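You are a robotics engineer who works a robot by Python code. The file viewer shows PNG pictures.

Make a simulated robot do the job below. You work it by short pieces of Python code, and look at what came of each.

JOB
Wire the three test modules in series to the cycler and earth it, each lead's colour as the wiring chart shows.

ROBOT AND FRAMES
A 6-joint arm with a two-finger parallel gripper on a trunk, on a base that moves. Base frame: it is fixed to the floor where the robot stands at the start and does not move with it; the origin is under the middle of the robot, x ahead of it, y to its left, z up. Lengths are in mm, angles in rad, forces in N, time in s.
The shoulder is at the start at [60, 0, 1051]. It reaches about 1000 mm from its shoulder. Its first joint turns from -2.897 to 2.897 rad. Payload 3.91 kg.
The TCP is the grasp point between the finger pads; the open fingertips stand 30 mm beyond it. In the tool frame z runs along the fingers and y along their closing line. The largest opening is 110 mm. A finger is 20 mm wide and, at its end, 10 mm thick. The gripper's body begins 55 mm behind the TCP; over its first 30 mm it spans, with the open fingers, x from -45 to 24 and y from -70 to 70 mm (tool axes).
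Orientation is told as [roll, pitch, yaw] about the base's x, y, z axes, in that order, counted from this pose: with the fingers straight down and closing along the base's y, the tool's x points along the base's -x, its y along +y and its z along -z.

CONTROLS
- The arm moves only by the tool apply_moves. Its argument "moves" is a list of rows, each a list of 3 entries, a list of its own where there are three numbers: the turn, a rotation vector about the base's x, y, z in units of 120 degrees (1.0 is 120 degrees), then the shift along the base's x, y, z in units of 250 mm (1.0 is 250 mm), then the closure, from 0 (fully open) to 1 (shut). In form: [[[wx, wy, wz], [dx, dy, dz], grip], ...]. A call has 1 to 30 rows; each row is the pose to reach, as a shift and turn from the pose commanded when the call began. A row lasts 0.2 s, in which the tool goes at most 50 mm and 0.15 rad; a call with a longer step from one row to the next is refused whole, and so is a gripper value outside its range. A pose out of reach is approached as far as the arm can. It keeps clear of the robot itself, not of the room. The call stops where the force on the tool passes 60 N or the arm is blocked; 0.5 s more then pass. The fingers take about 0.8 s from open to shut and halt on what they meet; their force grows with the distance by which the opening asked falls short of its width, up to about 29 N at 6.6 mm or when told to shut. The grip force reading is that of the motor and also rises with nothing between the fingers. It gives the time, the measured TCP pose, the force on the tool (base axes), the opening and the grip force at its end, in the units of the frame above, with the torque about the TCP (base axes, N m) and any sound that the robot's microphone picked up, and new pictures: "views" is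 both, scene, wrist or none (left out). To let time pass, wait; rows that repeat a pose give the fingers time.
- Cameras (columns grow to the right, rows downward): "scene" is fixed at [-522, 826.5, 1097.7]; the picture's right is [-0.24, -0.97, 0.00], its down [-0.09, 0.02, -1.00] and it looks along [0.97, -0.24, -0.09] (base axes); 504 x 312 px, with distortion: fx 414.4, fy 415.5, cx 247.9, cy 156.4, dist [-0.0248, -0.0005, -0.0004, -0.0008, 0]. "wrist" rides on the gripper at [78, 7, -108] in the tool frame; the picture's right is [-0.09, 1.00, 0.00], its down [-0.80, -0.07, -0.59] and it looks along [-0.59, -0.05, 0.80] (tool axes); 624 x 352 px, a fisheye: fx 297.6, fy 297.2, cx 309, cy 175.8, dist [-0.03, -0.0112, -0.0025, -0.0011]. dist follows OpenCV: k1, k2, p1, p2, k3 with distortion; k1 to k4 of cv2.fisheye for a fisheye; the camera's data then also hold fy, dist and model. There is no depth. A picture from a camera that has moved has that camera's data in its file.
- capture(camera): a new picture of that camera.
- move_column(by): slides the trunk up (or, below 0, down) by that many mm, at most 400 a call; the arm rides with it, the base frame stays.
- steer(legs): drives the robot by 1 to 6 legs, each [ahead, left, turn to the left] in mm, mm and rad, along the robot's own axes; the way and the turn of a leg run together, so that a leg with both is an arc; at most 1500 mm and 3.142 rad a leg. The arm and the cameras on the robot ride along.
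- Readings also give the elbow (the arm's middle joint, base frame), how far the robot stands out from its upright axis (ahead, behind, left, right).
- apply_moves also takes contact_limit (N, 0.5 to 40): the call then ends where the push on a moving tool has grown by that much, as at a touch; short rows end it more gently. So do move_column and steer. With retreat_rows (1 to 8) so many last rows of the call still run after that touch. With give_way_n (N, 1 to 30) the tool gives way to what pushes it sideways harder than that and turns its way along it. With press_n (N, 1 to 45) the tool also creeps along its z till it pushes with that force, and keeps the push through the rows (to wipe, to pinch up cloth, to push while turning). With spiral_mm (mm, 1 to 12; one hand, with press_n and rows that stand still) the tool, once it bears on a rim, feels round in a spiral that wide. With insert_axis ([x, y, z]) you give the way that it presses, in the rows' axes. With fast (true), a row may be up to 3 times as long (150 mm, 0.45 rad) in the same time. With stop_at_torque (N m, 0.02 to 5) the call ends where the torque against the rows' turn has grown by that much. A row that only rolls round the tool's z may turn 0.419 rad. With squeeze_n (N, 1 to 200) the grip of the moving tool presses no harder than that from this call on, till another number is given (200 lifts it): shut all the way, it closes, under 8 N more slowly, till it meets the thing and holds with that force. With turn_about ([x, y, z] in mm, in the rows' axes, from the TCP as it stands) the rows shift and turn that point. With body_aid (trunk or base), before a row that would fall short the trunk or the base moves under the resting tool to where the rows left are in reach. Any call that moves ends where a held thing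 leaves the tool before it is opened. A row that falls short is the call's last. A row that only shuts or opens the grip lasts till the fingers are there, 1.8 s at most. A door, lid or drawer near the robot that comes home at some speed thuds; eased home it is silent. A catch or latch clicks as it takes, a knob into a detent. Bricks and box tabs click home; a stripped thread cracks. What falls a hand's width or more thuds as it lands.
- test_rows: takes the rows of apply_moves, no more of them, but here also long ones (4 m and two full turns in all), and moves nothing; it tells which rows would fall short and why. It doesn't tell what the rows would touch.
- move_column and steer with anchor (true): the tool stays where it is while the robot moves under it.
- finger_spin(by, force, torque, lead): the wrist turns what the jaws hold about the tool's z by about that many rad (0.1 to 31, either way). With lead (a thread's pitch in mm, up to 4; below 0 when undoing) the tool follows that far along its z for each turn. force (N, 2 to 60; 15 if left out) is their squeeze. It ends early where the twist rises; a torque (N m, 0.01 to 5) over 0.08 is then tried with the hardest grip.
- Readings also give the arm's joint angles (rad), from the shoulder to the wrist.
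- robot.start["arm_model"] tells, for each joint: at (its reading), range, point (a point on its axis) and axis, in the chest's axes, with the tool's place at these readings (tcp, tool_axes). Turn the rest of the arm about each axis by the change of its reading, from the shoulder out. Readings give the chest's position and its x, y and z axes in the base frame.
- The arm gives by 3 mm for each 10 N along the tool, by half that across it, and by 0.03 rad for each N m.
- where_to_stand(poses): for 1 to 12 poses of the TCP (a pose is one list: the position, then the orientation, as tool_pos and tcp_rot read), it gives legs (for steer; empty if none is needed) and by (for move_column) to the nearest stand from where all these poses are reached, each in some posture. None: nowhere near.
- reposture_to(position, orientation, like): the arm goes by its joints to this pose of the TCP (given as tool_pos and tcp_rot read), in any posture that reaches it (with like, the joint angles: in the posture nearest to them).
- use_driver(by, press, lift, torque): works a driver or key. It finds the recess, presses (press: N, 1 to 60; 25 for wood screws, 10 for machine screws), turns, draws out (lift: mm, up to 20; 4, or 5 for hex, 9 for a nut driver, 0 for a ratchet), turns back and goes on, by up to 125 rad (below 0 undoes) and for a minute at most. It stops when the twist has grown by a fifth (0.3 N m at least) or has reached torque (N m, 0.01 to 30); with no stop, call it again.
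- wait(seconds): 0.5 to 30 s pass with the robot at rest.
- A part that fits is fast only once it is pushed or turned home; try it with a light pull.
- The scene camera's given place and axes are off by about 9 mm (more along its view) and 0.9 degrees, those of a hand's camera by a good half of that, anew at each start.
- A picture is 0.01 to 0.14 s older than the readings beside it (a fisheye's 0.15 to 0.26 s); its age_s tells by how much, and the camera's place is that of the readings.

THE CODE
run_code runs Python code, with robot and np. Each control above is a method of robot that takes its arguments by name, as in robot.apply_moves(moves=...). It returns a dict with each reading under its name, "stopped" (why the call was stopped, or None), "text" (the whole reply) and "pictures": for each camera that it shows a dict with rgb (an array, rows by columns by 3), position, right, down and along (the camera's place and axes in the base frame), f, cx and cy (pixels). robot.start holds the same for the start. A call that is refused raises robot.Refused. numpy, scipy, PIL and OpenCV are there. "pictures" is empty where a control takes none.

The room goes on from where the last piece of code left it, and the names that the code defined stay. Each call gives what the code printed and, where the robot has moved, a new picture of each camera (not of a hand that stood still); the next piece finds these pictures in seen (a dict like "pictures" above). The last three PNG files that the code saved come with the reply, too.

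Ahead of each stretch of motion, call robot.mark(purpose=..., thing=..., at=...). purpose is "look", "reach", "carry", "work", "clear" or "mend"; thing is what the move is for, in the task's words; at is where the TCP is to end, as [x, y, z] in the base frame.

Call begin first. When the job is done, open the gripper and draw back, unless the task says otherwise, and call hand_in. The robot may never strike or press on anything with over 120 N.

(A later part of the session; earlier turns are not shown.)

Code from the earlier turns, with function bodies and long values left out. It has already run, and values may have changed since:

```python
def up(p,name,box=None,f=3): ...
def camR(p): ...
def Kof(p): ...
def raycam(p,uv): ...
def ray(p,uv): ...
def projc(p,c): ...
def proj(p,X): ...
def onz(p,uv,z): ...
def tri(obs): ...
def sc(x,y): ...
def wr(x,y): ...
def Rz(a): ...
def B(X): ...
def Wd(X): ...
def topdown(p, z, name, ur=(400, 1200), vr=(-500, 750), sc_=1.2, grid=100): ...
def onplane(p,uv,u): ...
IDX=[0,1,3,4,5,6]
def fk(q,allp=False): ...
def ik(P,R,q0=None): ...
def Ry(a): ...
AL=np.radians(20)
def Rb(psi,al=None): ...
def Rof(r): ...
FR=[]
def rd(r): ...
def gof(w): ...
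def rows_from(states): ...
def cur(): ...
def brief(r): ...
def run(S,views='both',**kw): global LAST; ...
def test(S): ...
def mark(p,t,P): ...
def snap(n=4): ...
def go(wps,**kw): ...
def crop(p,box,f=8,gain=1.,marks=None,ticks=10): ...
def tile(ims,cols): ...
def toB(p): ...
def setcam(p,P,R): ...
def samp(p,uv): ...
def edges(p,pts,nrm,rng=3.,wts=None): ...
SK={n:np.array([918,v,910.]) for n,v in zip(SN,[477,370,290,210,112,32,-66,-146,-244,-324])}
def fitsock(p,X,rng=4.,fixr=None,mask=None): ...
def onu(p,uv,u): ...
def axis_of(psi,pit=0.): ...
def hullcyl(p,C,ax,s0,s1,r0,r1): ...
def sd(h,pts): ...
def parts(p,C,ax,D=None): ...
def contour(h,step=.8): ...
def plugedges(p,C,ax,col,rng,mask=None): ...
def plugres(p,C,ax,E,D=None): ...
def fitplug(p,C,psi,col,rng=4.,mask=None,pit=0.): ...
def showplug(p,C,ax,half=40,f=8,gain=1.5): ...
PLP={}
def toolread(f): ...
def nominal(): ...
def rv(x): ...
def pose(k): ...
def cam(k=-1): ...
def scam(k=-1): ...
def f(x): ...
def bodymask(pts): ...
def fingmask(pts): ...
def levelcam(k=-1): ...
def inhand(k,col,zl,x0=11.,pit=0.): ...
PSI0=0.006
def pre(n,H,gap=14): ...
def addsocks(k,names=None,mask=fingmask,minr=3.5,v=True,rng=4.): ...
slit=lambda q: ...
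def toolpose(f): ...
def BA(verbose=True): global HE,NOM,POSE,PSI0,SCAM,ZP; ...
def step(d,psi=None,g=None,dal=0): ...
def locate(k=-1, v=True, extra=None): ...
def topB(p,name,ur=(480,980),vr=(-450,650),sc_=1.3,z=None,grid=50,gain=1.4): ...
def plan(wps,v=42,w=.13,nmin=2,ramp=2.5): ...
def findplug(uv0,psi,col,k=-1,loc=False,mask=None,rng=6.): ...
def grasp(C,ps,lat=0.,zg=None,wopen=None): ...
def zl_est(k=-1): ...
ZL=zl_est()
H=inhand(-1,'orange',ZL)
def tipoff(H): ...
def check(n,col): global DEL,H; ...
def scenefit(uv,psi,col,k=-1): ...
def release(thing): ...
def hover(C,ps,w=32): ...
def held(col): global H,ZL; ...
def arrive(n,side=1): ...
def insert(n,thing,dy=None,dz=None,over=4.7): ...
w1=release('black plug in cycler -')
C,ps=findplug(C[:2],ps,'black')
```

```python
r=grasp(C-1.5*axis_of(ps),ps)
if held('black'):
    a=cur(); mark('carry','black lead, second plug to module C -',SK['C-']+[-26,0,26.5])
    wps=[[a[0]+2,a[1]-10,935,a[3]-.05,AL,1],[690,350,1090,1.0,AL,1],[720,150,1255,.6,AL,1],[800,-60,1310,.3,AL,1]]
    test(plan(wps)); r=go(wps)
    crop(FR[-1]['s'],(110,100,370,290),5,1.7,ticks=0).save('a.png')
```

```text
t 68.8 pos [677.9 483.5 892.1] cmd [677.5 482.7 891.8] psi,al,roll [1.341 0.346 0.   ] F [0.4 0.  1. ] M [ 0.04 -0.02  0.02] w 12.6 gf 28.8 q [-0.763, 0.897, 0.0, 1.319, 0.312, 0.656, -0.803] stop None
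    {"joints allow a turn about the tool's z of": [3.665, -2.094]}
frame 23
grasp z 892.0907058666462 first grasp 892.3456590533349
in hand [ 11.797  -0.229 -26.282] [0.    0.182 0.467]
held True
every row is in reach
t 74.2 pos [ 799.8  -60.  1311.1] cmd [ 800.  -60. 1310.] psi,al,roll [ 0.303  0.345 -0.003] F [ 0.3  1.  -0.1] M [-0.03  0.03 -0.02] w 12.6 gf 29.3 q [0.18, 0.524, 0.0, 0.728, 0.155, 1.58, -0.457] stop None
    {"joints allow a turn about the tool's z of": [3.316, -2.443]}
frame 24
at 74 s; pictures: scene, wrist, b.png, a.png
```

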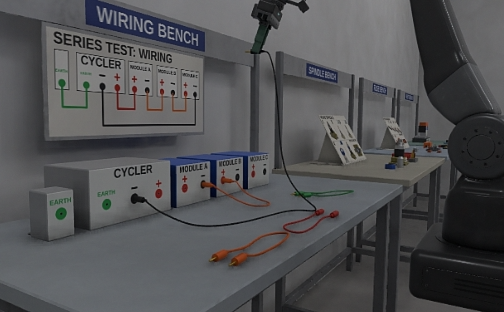

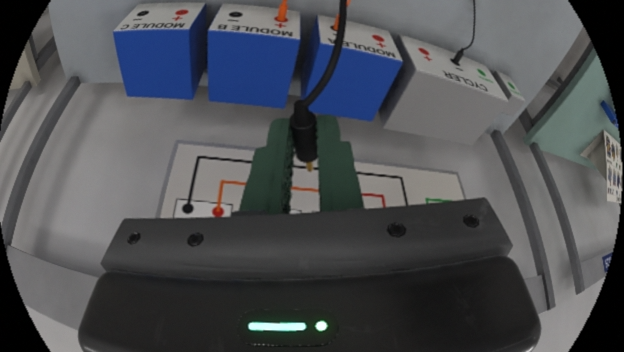

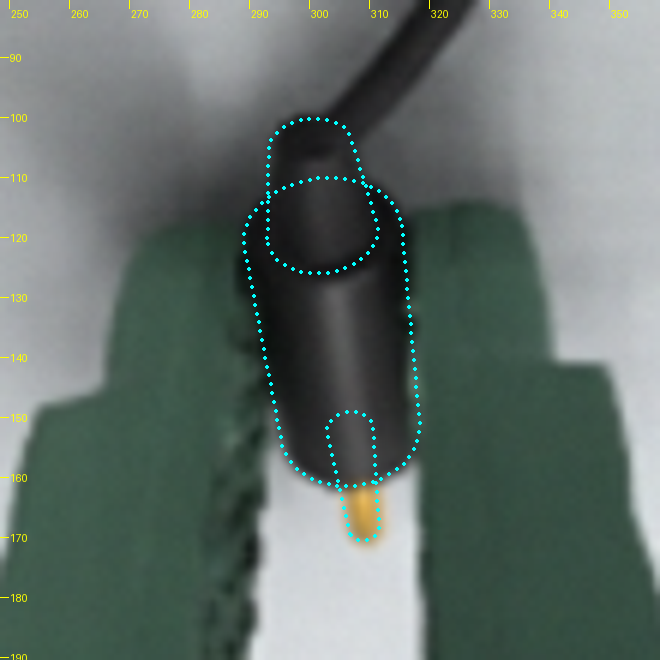

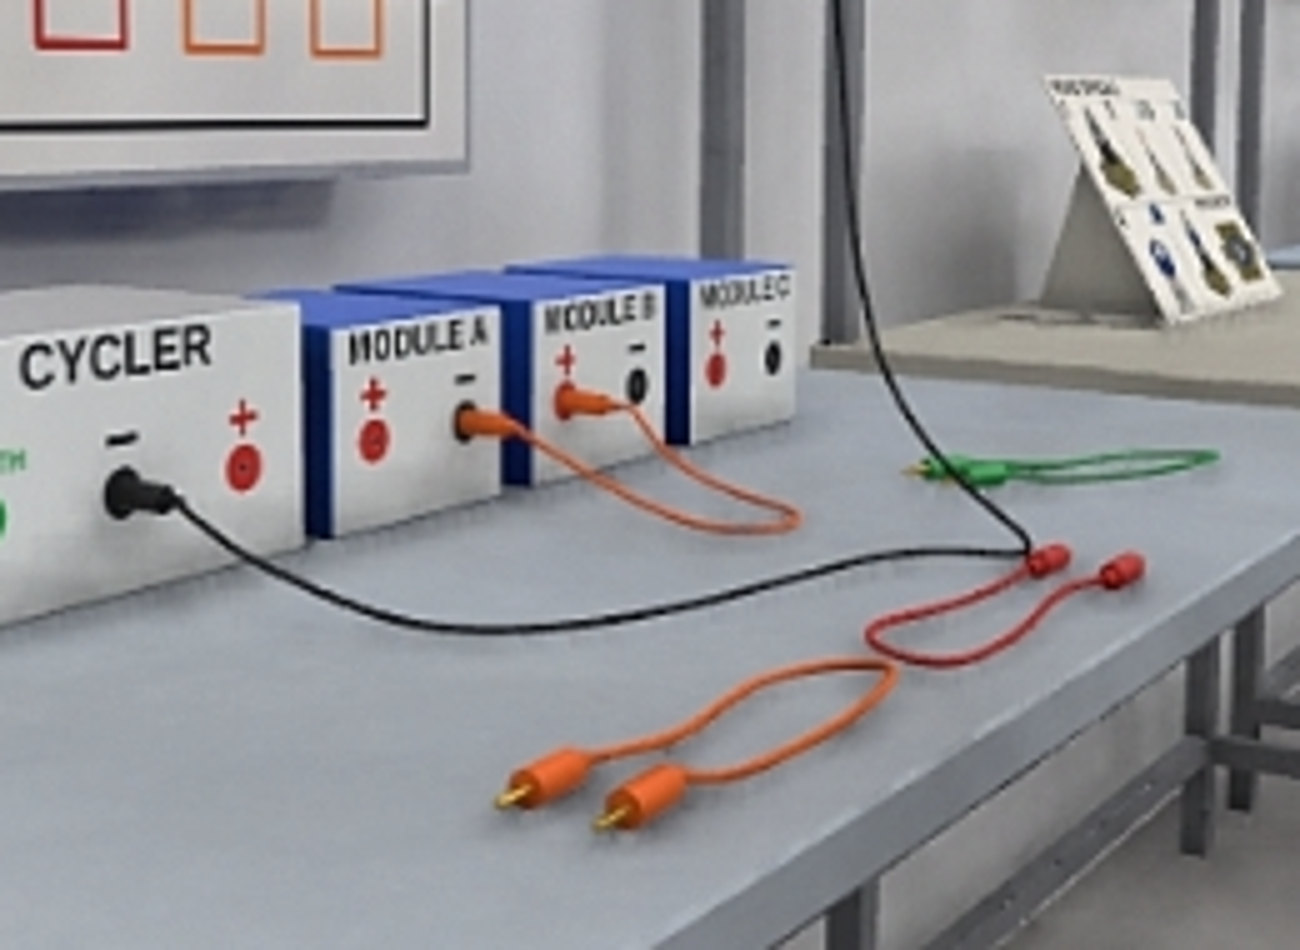

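```python
wps=[[868,-175,1275,.15,AL,1],[875,-305,1140,.05,AL,1],[855,-328,990,PSI0,AL,1]]+arrive('C-',0)
wps[-2][0]+=5; wps[-2][2]+=3
test(plan(wps,v=36)); r=go(wps,v=36)
check('C-','black'); topB(scam(),'b.png')
```

```text
every row is in reach
t 78.7 pos [ 883.1 -328.5  934.8] cmd [ 882.8 -328.9  934.4] psi,al,roll [ 0.013  0.353 -0.   ] F [-0.6  0.1  0. ] M [0.04 0.   0.02] w 12.6 gf 29.3 q [0.515, 1.166, 0.0, 0.62, 0.201, 1.056, -0.6] stop None
    {"joints allow a turn about the tool's z of": [3.491, -2.269]}
frame 25
locate ['B+', 'B-', 'C+', 'C-'] [-0.71 -0.78 -0.21 -0.05  0.01  0.08] res 0.07
in hand [ 11.763  -0.391 -26.282] [-0.003 -0.052  0.453]
hole rel [ 49.998  -0.453 -26.012] tip [ 42.297  -0.3   -26.282] delta [ 7.701 -0.153  0.269]
at 79 s; pictures: scene, wrist, a.png, b.png
```

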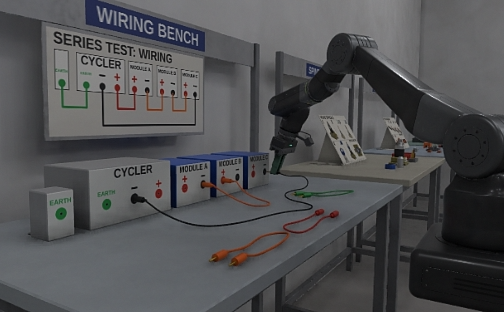

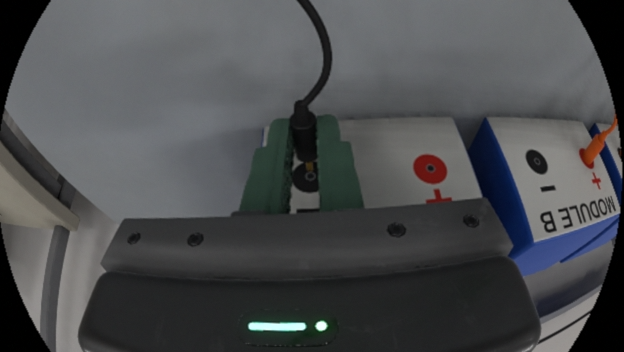

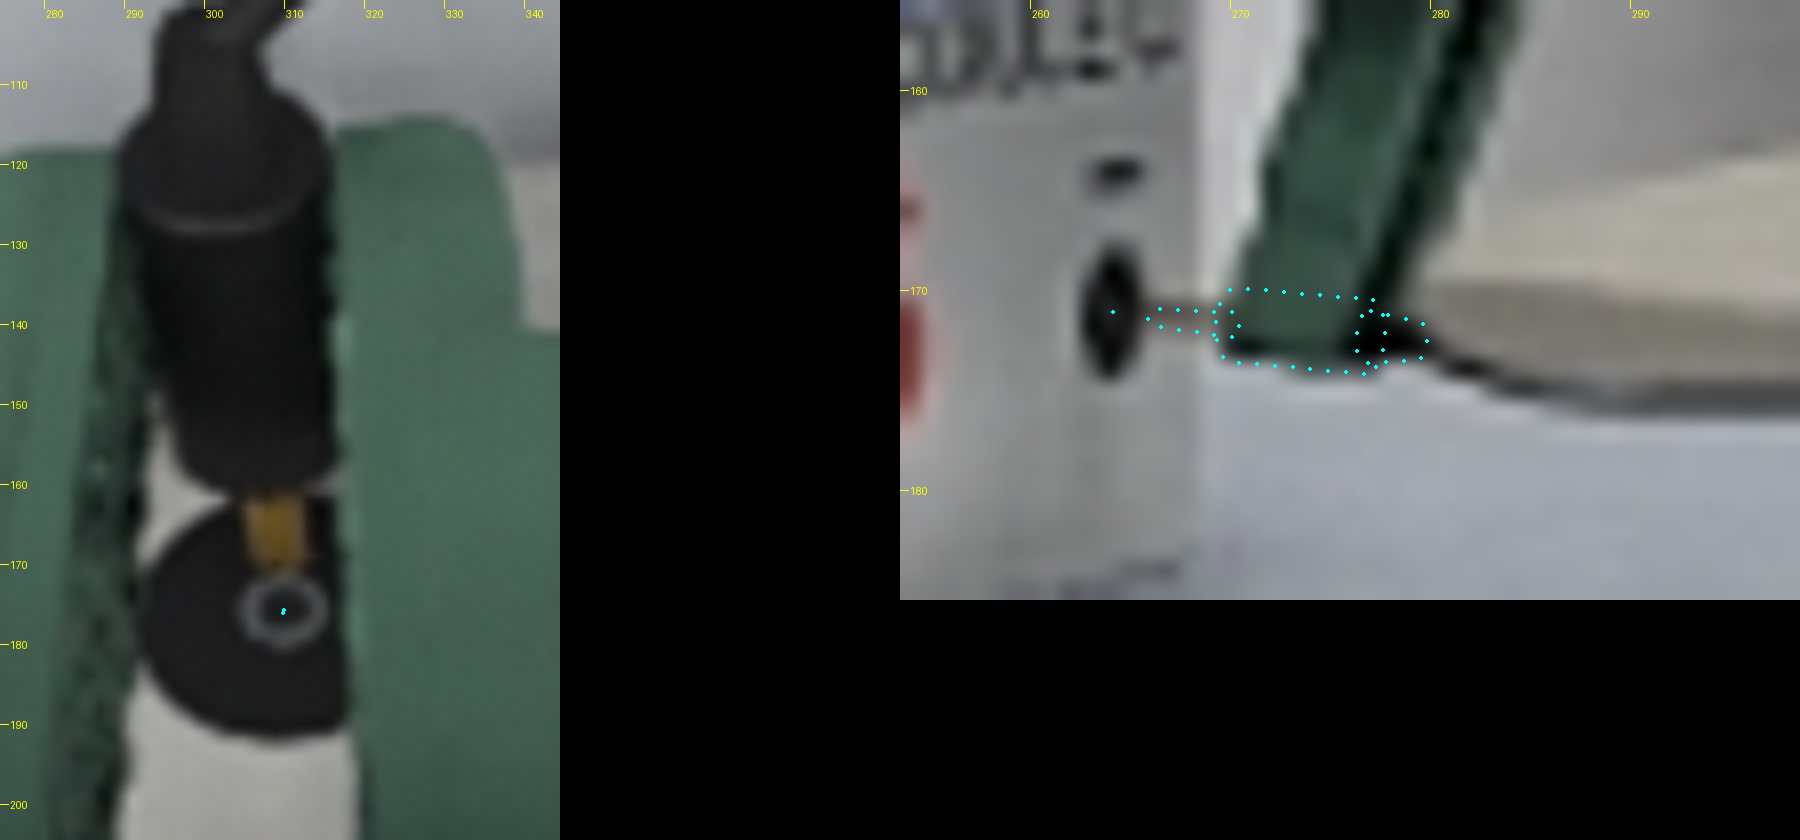

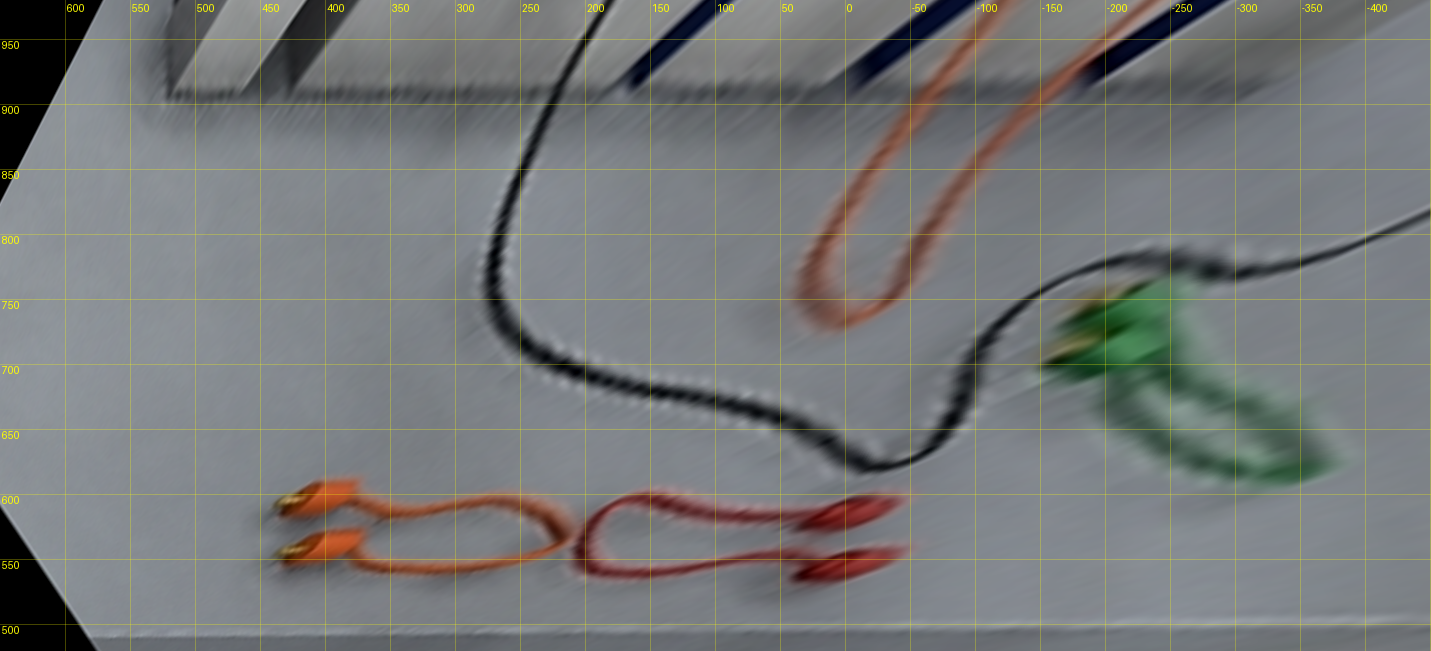

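```python
ok=insert('C-','black plug into module C -')
C,ps=scenefit((319.5,211.3),-1.6,'red'); print(PLP['r2'])
stand=np.array([160,80,1050.5])
def joints(S,q0=None):
    q=np.array(LAST['joint angles'] if q0 is None else q0); out=[]
    for st in S:
        q,e=ik(st[:3]-stand,Rb(st[3],st[4]),q); out.append(np.r_[q[IDX],e])
    return np.array(out)
a=cur()
S=plan([[a[0]-14,a[1],a[2]+36,a[3],AL,.7],[740,-170,1010,-.75,AL,.7],hover(PLP['r2'],-1.6,29)]); print(joints(S)); test(S)
```

```text
t 80.7 pos [ 907.  -328.8  935.8] cmd [ 911.8 -328.7  934.6] psi,al,roll [0.006 0.337 0.004] F [-13.6   1.1  -1. ] M [-0.01  0.32  0.02] w 12.6 gf 29.4 q [0.494, 1.239, 0.0, 0.466, 0.176, 1.145, -0.55] stop None
    {"joints allow a turn about the tool's z of": [3.491, -2.443], 'heard': 'snap'}
t 81.4 pos [ 906.7 -328.5  935.3] cmd [ 904.3 -328.8  934.6] psi,al,roll [ 0.005  0.351 -0.003] F [ 4.2 -3.7 -2.1] M [-0.12  0.03 -0.1 ] w 12.6 gf 28.9 q [0.496, 1.22, 0.0, 0.504, 0.182, 1.11, -0.555] stop None
    {"joints allow a turn about the tool's z of": [3.491, -2.443]}
frame 26
locate ['B-', 'C+'] [ 0.59 -0.9   0.24  0.05 -0.01 -0.06] res 0.0725
hole rel [ 26.047   0.125 -26.595] body front 25.29693627659117 pull 4.223817087168653
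scene plug [585.522   0.456 866.02 ] [-1.63 -0.13  0.05]
[583.275   1.615 866.02 ]
[[ 0.503  1.208  0.497  0.186  1.135 -0.565  0.   ]
 [ 0.511  1.15   0.545  0.187  1.147 -0.571  0.   ]
 [ 0.495  1.027  0.757  0.155  1.04  -0.458  0.   ]
 [ 0.465  0.93   0.936  0.102  0.939 -0.291  0.   ]
 [ 0.428  0.85   1.086  0.037  0.858 -0.102  0.   ]
 [ 0.387  0.78   1.22  -0.04   0.794  0.107  0.   ]
 [ 0.342  0.718  1.343 -0.127  0.746  0.333  0.   ]
 [ 0.294  0.661  1.457 -0.218  0.715  0.57   0.   ]
 [ 0.242  0.61   1.566 -0.308  0.698  0.816  0.   ]
 [ 0.184  0.569  1.666 -0.389  0.694  1.062  0.   ]
 [ 0.122  0.537  1.756 -0.455  0.7    1.305  0.   ]
 [ 0.053  0.516  1.835 -0.502  0.714  1.54   0.   ]
 [-0.021  0.506  1.904 -0.526  0.731  1.765  0.   ]
 [-0.102  0.507  1.963 -0.528  0.746  1.981  0.   ]
 [-0.157  0.515  1.995 -0.519  0.753  2.116  0.   ]
 [-0.183  0.52   2.009 -0.511  0.754  2.177  0.   ]
 [-0.189  0.521  2.012 -0.509  0.755  2.189  0.   ]]
every row is in reach
at 81 s; pictures: scene, wrist
```

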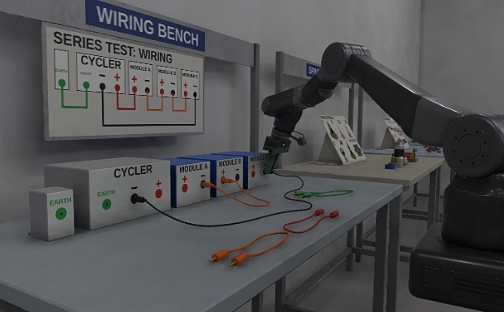

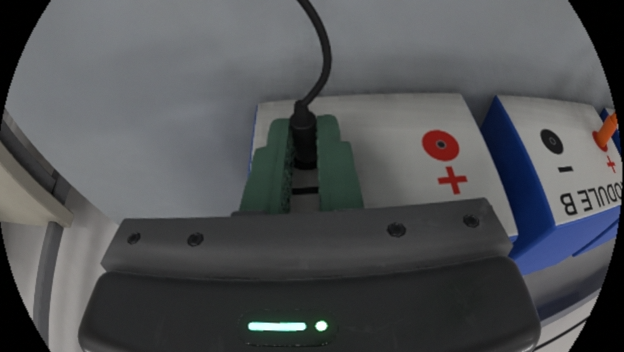

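```python
C,ps=PLP['r2'],-1.61
w1=release('black plug in module C -')
mark('reach','red lead, first plug',[*(C-11*axis_of(ps))[:2],892])
r=go([w1,[740,-170,1010,-.75,AL,gof(30)],hover(C,ps,28)],v=42)
C,ps=findplug(C[:2],ps,'red')
```

```text
t 82.2 pos [ 905.  -327.5  935.5] cmd [ 906.3 -328.8  934.6] psi,al,roll [ 0.012  0.349 -0.003] F [ 0.1 -0.4  0.6] M [0.02 0.01 0.  ] w 31.5 gf 0.1 q [0.496, 1.223, 0.0, 0.499, 0.183, 1.115, -0.564] stop None
    {"joints allow a turn about the tool's z of": [3.491, -2.443]}
t 86.7 pos [583.8  21.  951.2] cmd [584.1  21.6 950. ] psi,al,roll [-1.611  0.348 -0.005] F [0.1 0.3 0.1] M [-0.01 -0.   -0.01] w 28.5 gf 0.0 q [-0.188, 0.522, 0.0, 2.002, -0.496, 0.768, 2.187] stop None
    {"joints allow a turn about the tool's z of": [0.698, -5.061]}
frame 27
plug [581.971   0.552 866.02 ] [-1.576  0.152  0.149]
at 87 s; pictures: scene, wrist, a.png
```

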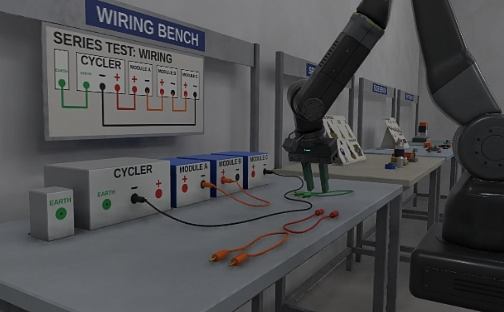

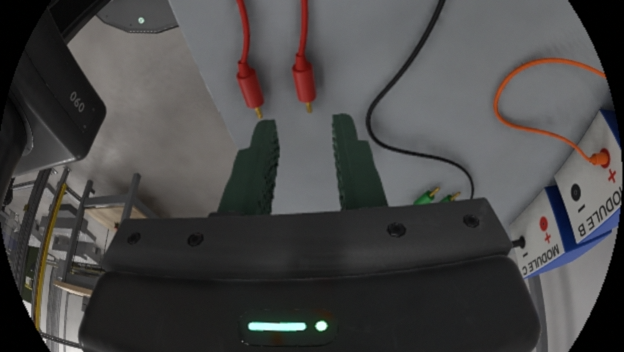

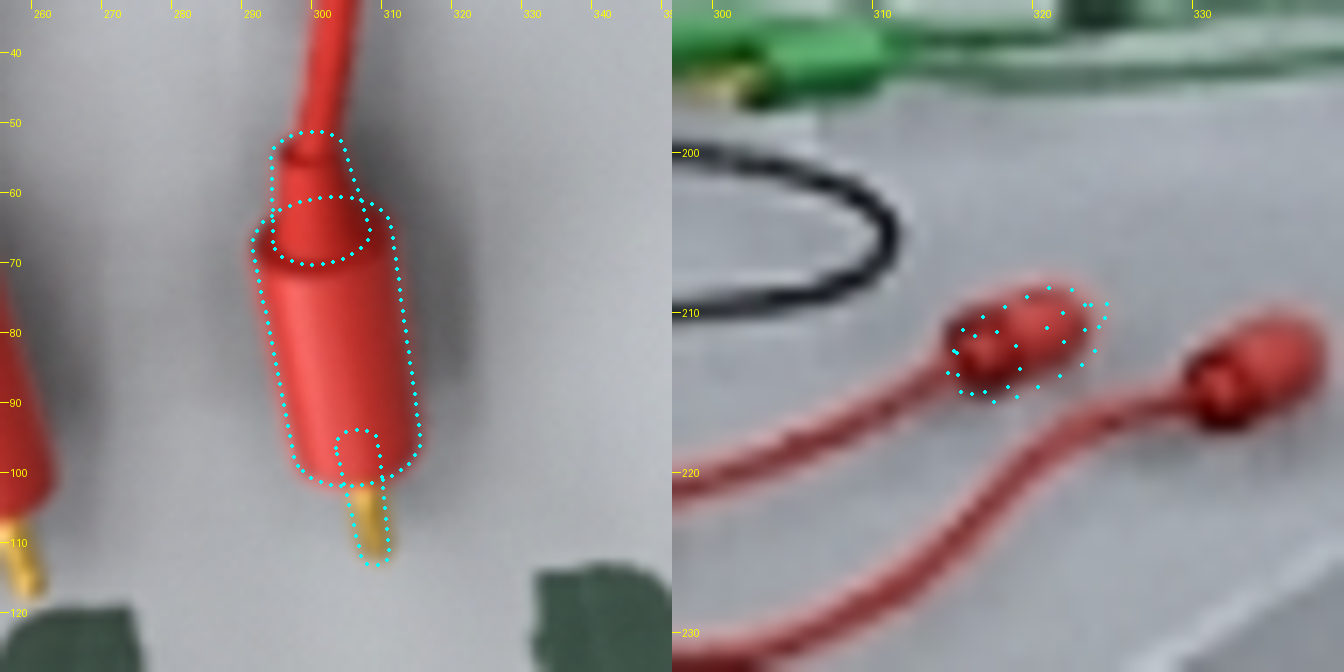

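```python
r=grasp(C-1.*axis_of(ps)+[.6,0,0],ps-.015)
if held('red'):
    a=cur(); mark('carry','red lead, first plug to cycler +',SK['c+']+[-26,0,26.5])
    wps=[[a[0]+3,a[1]+6,930,a[3]+.06,AL,1],[665,130,1000,-.95,AL,1],[780,205,985,-.28,AL,1]]+arrive('c+',0)
    test(plan(wps,v=34)); r=go(wps,v=34)
    check('c+','red'); topB(scam(),'c.png')
```

```text
t 88.8 pos [581.6  10.9 893.1] cmd [582.8  12.5 891.8] psi,al,roll [-1.594  0.344  0.   ] F [0.1 0.2 0.1] M [ 0.02 -0.01  0.01] w 12.4 gf 28.5 q [-0.147, 0.667, 0.0, 2.068, -0.665, 0.569, 2.334] stop None
    {"joints allow a turn about the tool's z of": [0.698, -5.236]}
frame 28
grasp z 892.469467308481 first grasp 892.3456590533349
in hand [ 11.927  -0.55  -26.547] [0.    0.019 0.38 ]
held True
every row is in reach
t 92.7 pos [877.7 211.5 936.5] cmd [877.6 211.2 934.6] psi,al,roll [ 0.01   0.346 -0.003] F [-0.3  0.1  0. ] M [0.01 0.   0.02] w 12.3 gf 29.0 q [-0.328, 0.92, 0.0, 1.206, -0.169, 0.691, 0.429] stop None
    {"joints allow a turn about the tool's z of": [2.443, -3.316]}
frame 29
locate ['E', 'cE', 'c-', 'c+', 'A+', 'A-', 'B+'] [-3.37 -0.4  -0.66 -0.03  0.02  0.08] res 0.145
in hand [ 11.884  -0.491 -26.547] [-0.005 -0.111  0.409]
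hole rel [ 52.836  -0.948 -25.838] tip [ 42.427  -0.3   -26.547] delta [10.409 -0.648  0.709]
at 93 s; pictures: scene, wrist, b.png, a.png, c.png
```

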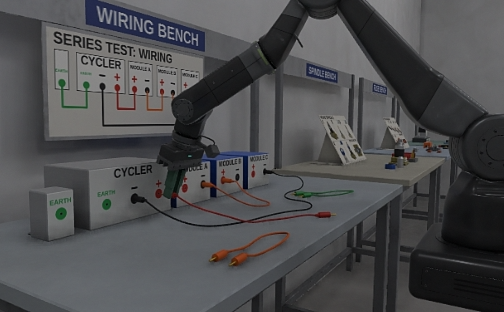

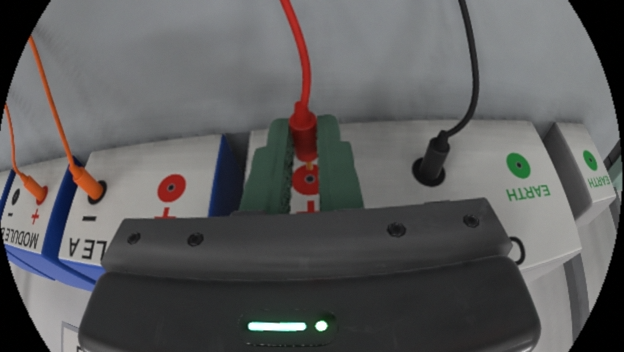

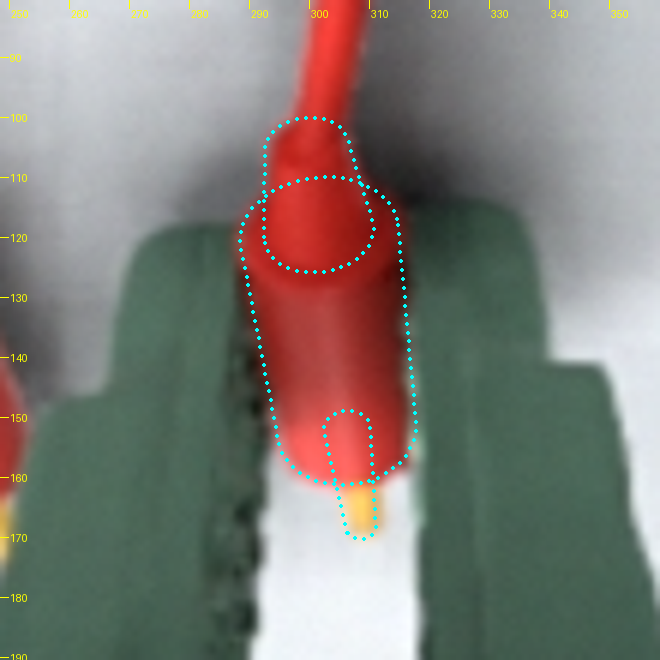

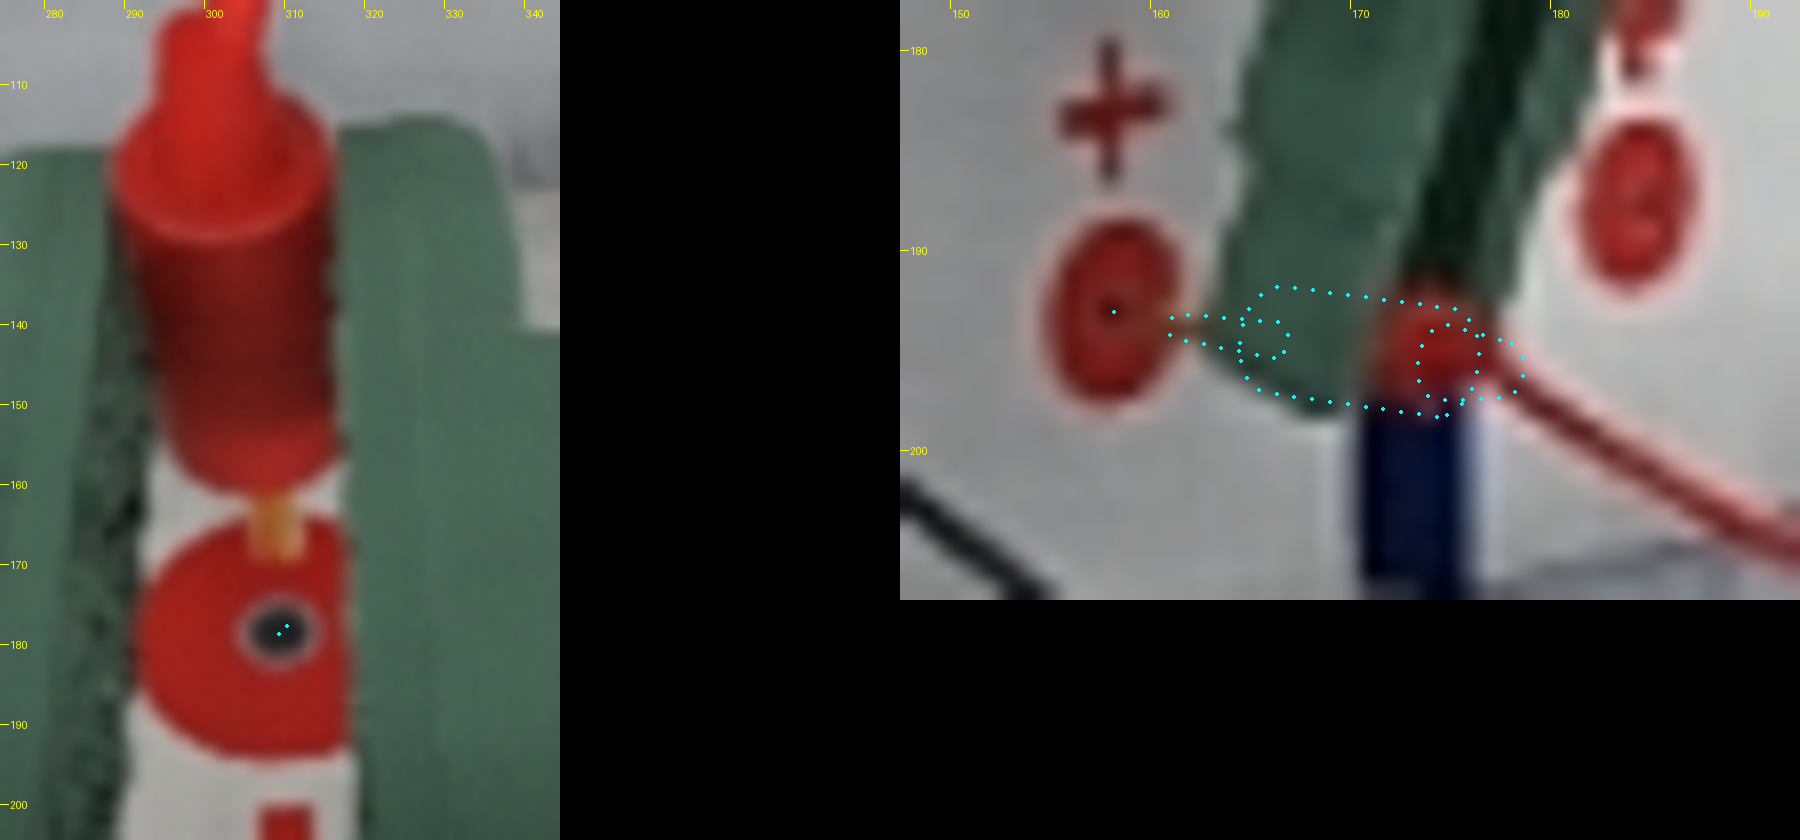

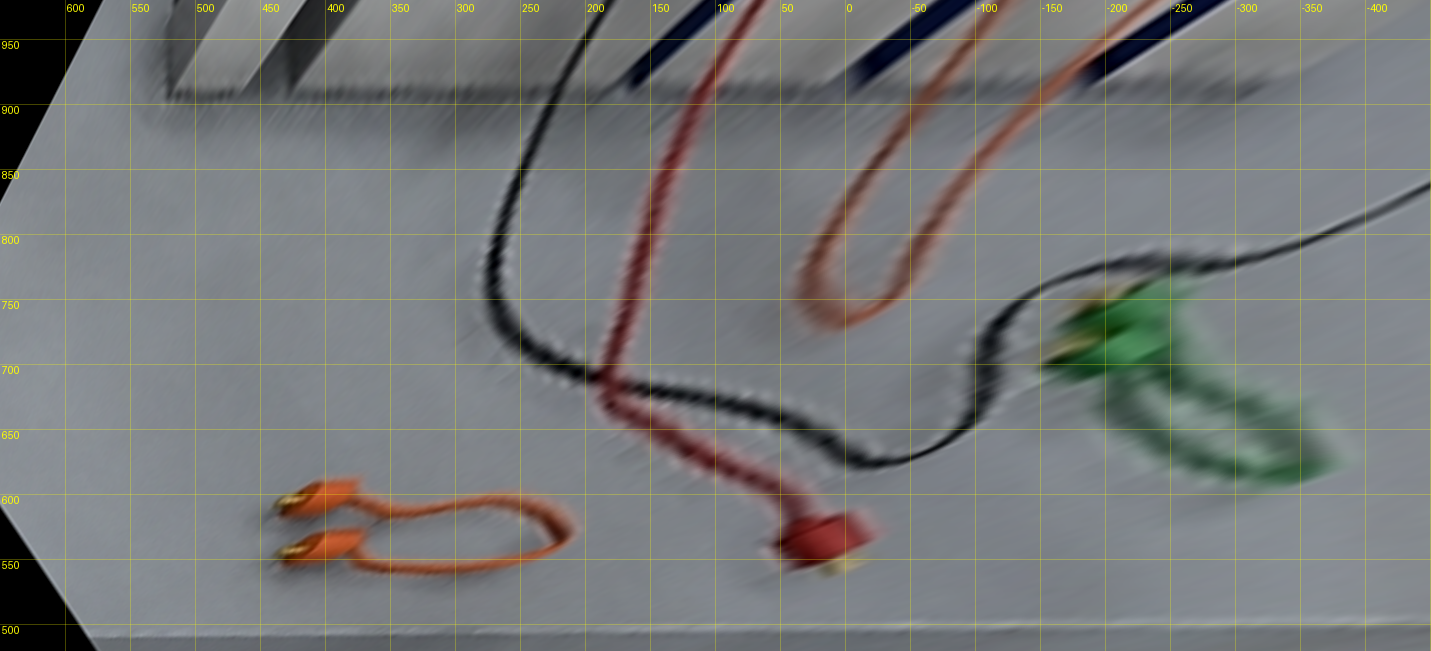

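```python
DEL[0]=8.
ok=insert('c+','red plug into cycler +',dy=-.55,dz=.5)
topB(scam(),'c.png')
C,ps=scenefit((323,215),-2.3,'red')
a=cur()
S=plan([[a[0]-14,a[1],a[2]+36,a[3],AL,.7],[730,130,1020,ps/2,AL,.7],hover(C,ps,36)]); J=joints(S); print(J[-3:]); test(S)
G=C-11*axis_of(ps); print(joints(np.array([[G[0],G[1],892,ps,AL,1]]),np.insert(J[-1,:6],2,0)))
```

```text
t 94.8 pos [901.5 211.2 935.7] cmd [906.8 210.9 935.1] psi,al,roll [ 0.011  0.336 -0.003] F [-12.2  -0.9   0.9] M [-0.02  0.16 -0.03] w 12.3 gf 29.0 q [-0.314, 0.972, 0.0, 1.089, -0.147, 0.764, 0.393] stop None
    {"joints allow a turn about the tool's z of": [2.618, -3.316], 'heard': 'snap'}
t 95.3 pos [901.4 211.  935.3] cmd [899.8 210.8 935.1] psi,al,roll [ 0.01   0.348 -0.   ] F [ 1.4 -1.  -0.9] M [-0.03 -0.06  0.01] w 12.3 gf 28.7 q [-0.314, 0.963, 0.0, 1.108, -0.154, 0.742, 0.4] stop None
    {"joints allow a turn about the tool's z of": [2.618, -3.316]}
frame 30
locate ['cE', 'c-', 'A+', 'A-'] [ 0.64 -0.33  0.11 -0.22 -0.01 -0.03] res 0.1675
hole rel [ 25.329  -0.101 -26.75 ] body front 25.426723021028693 pull 1.3581720600202585
scene plug [579.263  26.951 866.02 ] [-2.48  0.06  0.11]
[[-0.167  0.609  1.764 -0.2    1.08   2.727  0.   ]
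 [-0.157  0.613  1.772 -0.191  1.072  2.751  0.   ]
 [-0.155  0.614  1.774 -0.19   1.07   2.755  0.   ]]
every row is in reach
[[-0.144  0.73   1.826 -0.216  0.905  2.787  0.   ]]
at 95 s; pictures: scene, wrist, c.png
```

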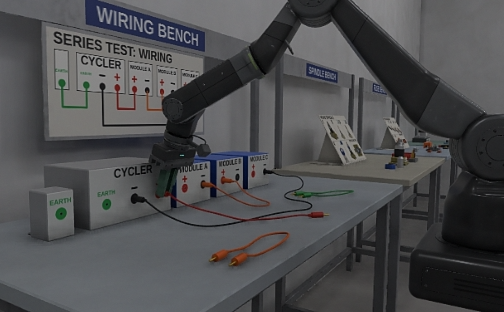

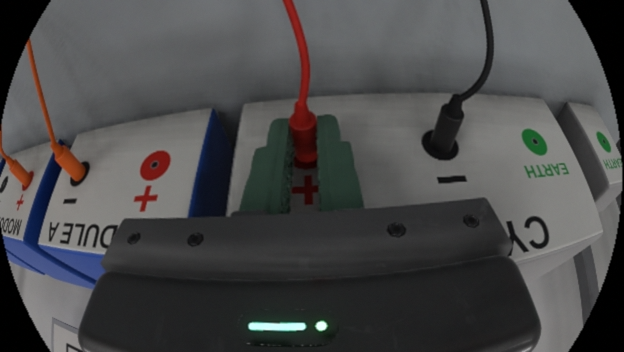

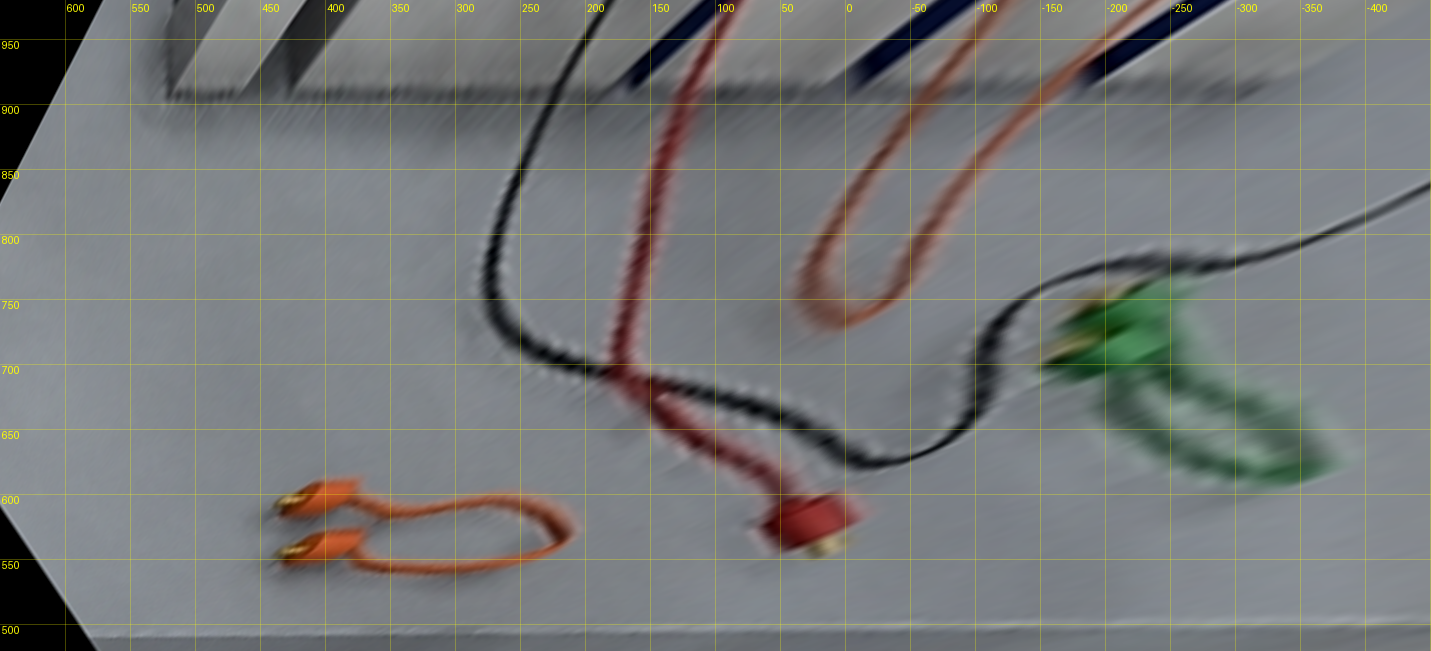

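```python
r=run([step([-1.3,0,0])],views=None)
if B(r['ft_force'])[0]>2.5:
    w1=release('red plug in cycler +')
    mark('reach','red lead, second plug',[*(C-11*axis_of(ps))[:2],892])
    r=go([w1,[730,130,1020,ps/2,AL,gof(34)],hover(C,ps,34)],v=42,w=.142)
    C,ps=findplug(C[:2],ps,'red')
```

```text
t 95.8 pos [901.6 210.8 935.3] cmd [898.5 210.8 935.1] psi,al,roll [0.01  0.355 0.   ] F [ 7.9  0.7 -1. ] M [ 0.06 -0.21  0.02] w 12.3 gf 29.1 q [-0.316, 0.96, 0.0, 1.121, -0.159, 0.728, 0.405] stop None
    {"joints allow a turn about the tool's z of": [2.618, -3.316]}
t 96.6 pos [900.3 211.4 936.1] cmd [900.5 210.8 935.1] psi,al,roll [ 0.013  0.347 -0.009] F [-0.5  0.1  1. ] M [0.02 0.01 0.02] w 32.5 gf 0.1 q [-0.318, 0.96, 0.0, 1.114, -0.161, 0.74, 0.405] stop None
    {"joints allow a turn about the tool's z of": [2.618, -3.316]}
t 101.3 pos [594.3  37.7 951.1] cmd [595.1  39.2 950. ] psi,al,roll [-2.478  0.35  -0.003] F [0.5 0.9 0.2] M [ 0.   -0.01 -0.03] w 32.5 gf 0.0 q [-0.154, 0.611, 0.0, 1.775, -0.187, 1.07, 2.751] stop None
    {"joints allow a turn about the tool's z of": [0.175, -5.76]}
frame 31
plug [574.252  30.498 866.02 ] [-2.375  0.138  0.065]
at 101 s; pictures: scene, wrist, a.png
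```

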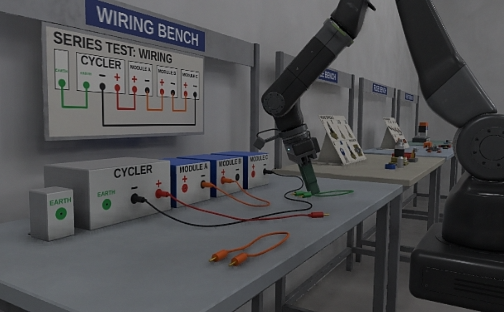

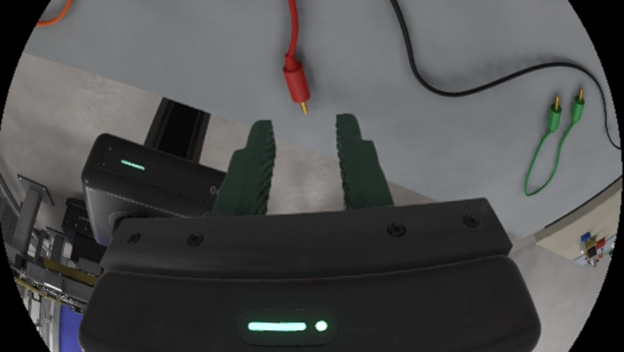

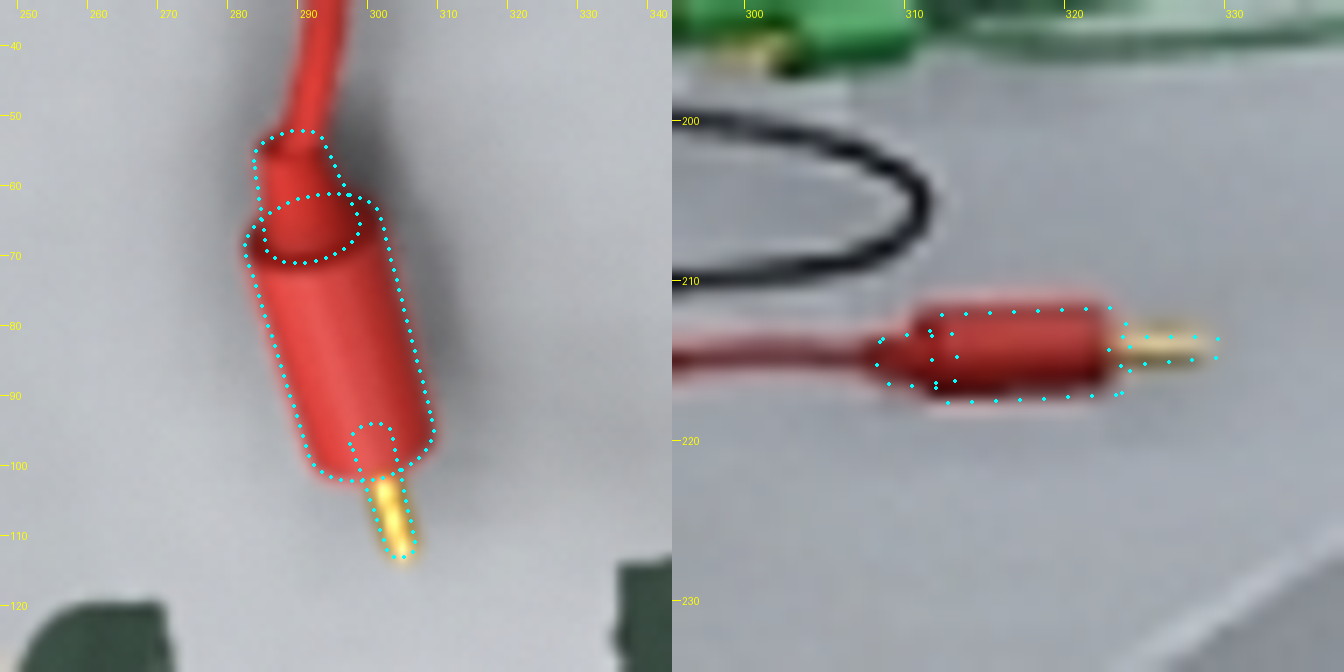

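```python
for n in('g1','g2'): print(n,fitplug(cam(),PLP[n],1.1,'green',5.)[:4])
r=grasp(C-1.2*axis_of(ps),ps)
if held('red'):
    a=cur(); mark('carry','red lead, second plug to module A +',SK['A+']+[-26,0,26.5])
    wps=[[a[0]+10,a[1]+6,928,a[3]+.08,AL,1],[680,60,990,-1.4,AL,1],[790,98,980,-.42,AL,1]]+arrive('A+',-1)
    test(plan(wps,v=30,w=.142)); r=go(wps,v=30,w=.142)
    check('A+','red')
```

```text
g1 (array([ 702.643, -195.688,  866.02 ]), np.float64(1.1217817047150977), np.float64(-0.008521013742669397), np.float64(0.08696896186608766))
g2 (array([ 736.111, -213.127,  866.02 ]), np.float64(1.1139957681586363), np.float64(-0.06705353379242432), np.float64(0.100696511706651))
t 103.5 pos [582.9  38.1 893.1] cmd [583.   39.  891.8] psi,al,roll [-2.376  0.343 -0.004] F [ 0.   0.  -0.4] M [-0.01 -0.    0.  ] w 12.4 gf 29.4 q [-0.169, 0.716, 0.0, 1.861, -0.244, 0.871, 2.735] stop None
    {"joints allow a turn about the tool's z of": [0.175, -5.76]}
frame 32
grasp z 892.5074969331794 first grasp 892.3456590533349
in hand [ 10.548   0.262 -26.573] [0.009 0.228 0.171]
held True
every row is in reach
t 108.2 pos [878.8 111.2 935.7] cmd [879.9 111.2 934.7] psi,al,roll [ 0.013  0.353 -0.001] F [ 1.1  0.1 -1.2] M [ 0.02  0.01 -0.03] w 12.4 gf 29.2 q [-0.164, 0.895, 0.0, 1.241, -0.089, 0.656, 0.213] stop None
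    {"joints allow a turn about the tool's z of": [2.793, -3.142]}
frame 33
locate ['cE', 'c-', 'c+', 'A+', 'A-', 'B+'] [-2.5  -0.12 -0.3  -0.09  0.01  0.01] res 0.1225
in hand [ 10.646  -0.463 -26.573] [-0.005 -0.214  0.49 ]
hole rel [ 50.859  -0.998 -26.535] tip [ 41.048  -0.3   -26.573] delta [ 9.81  -0.698  0.038]
at 108 s; pictures: scene, wrist, b.png, a.png
```

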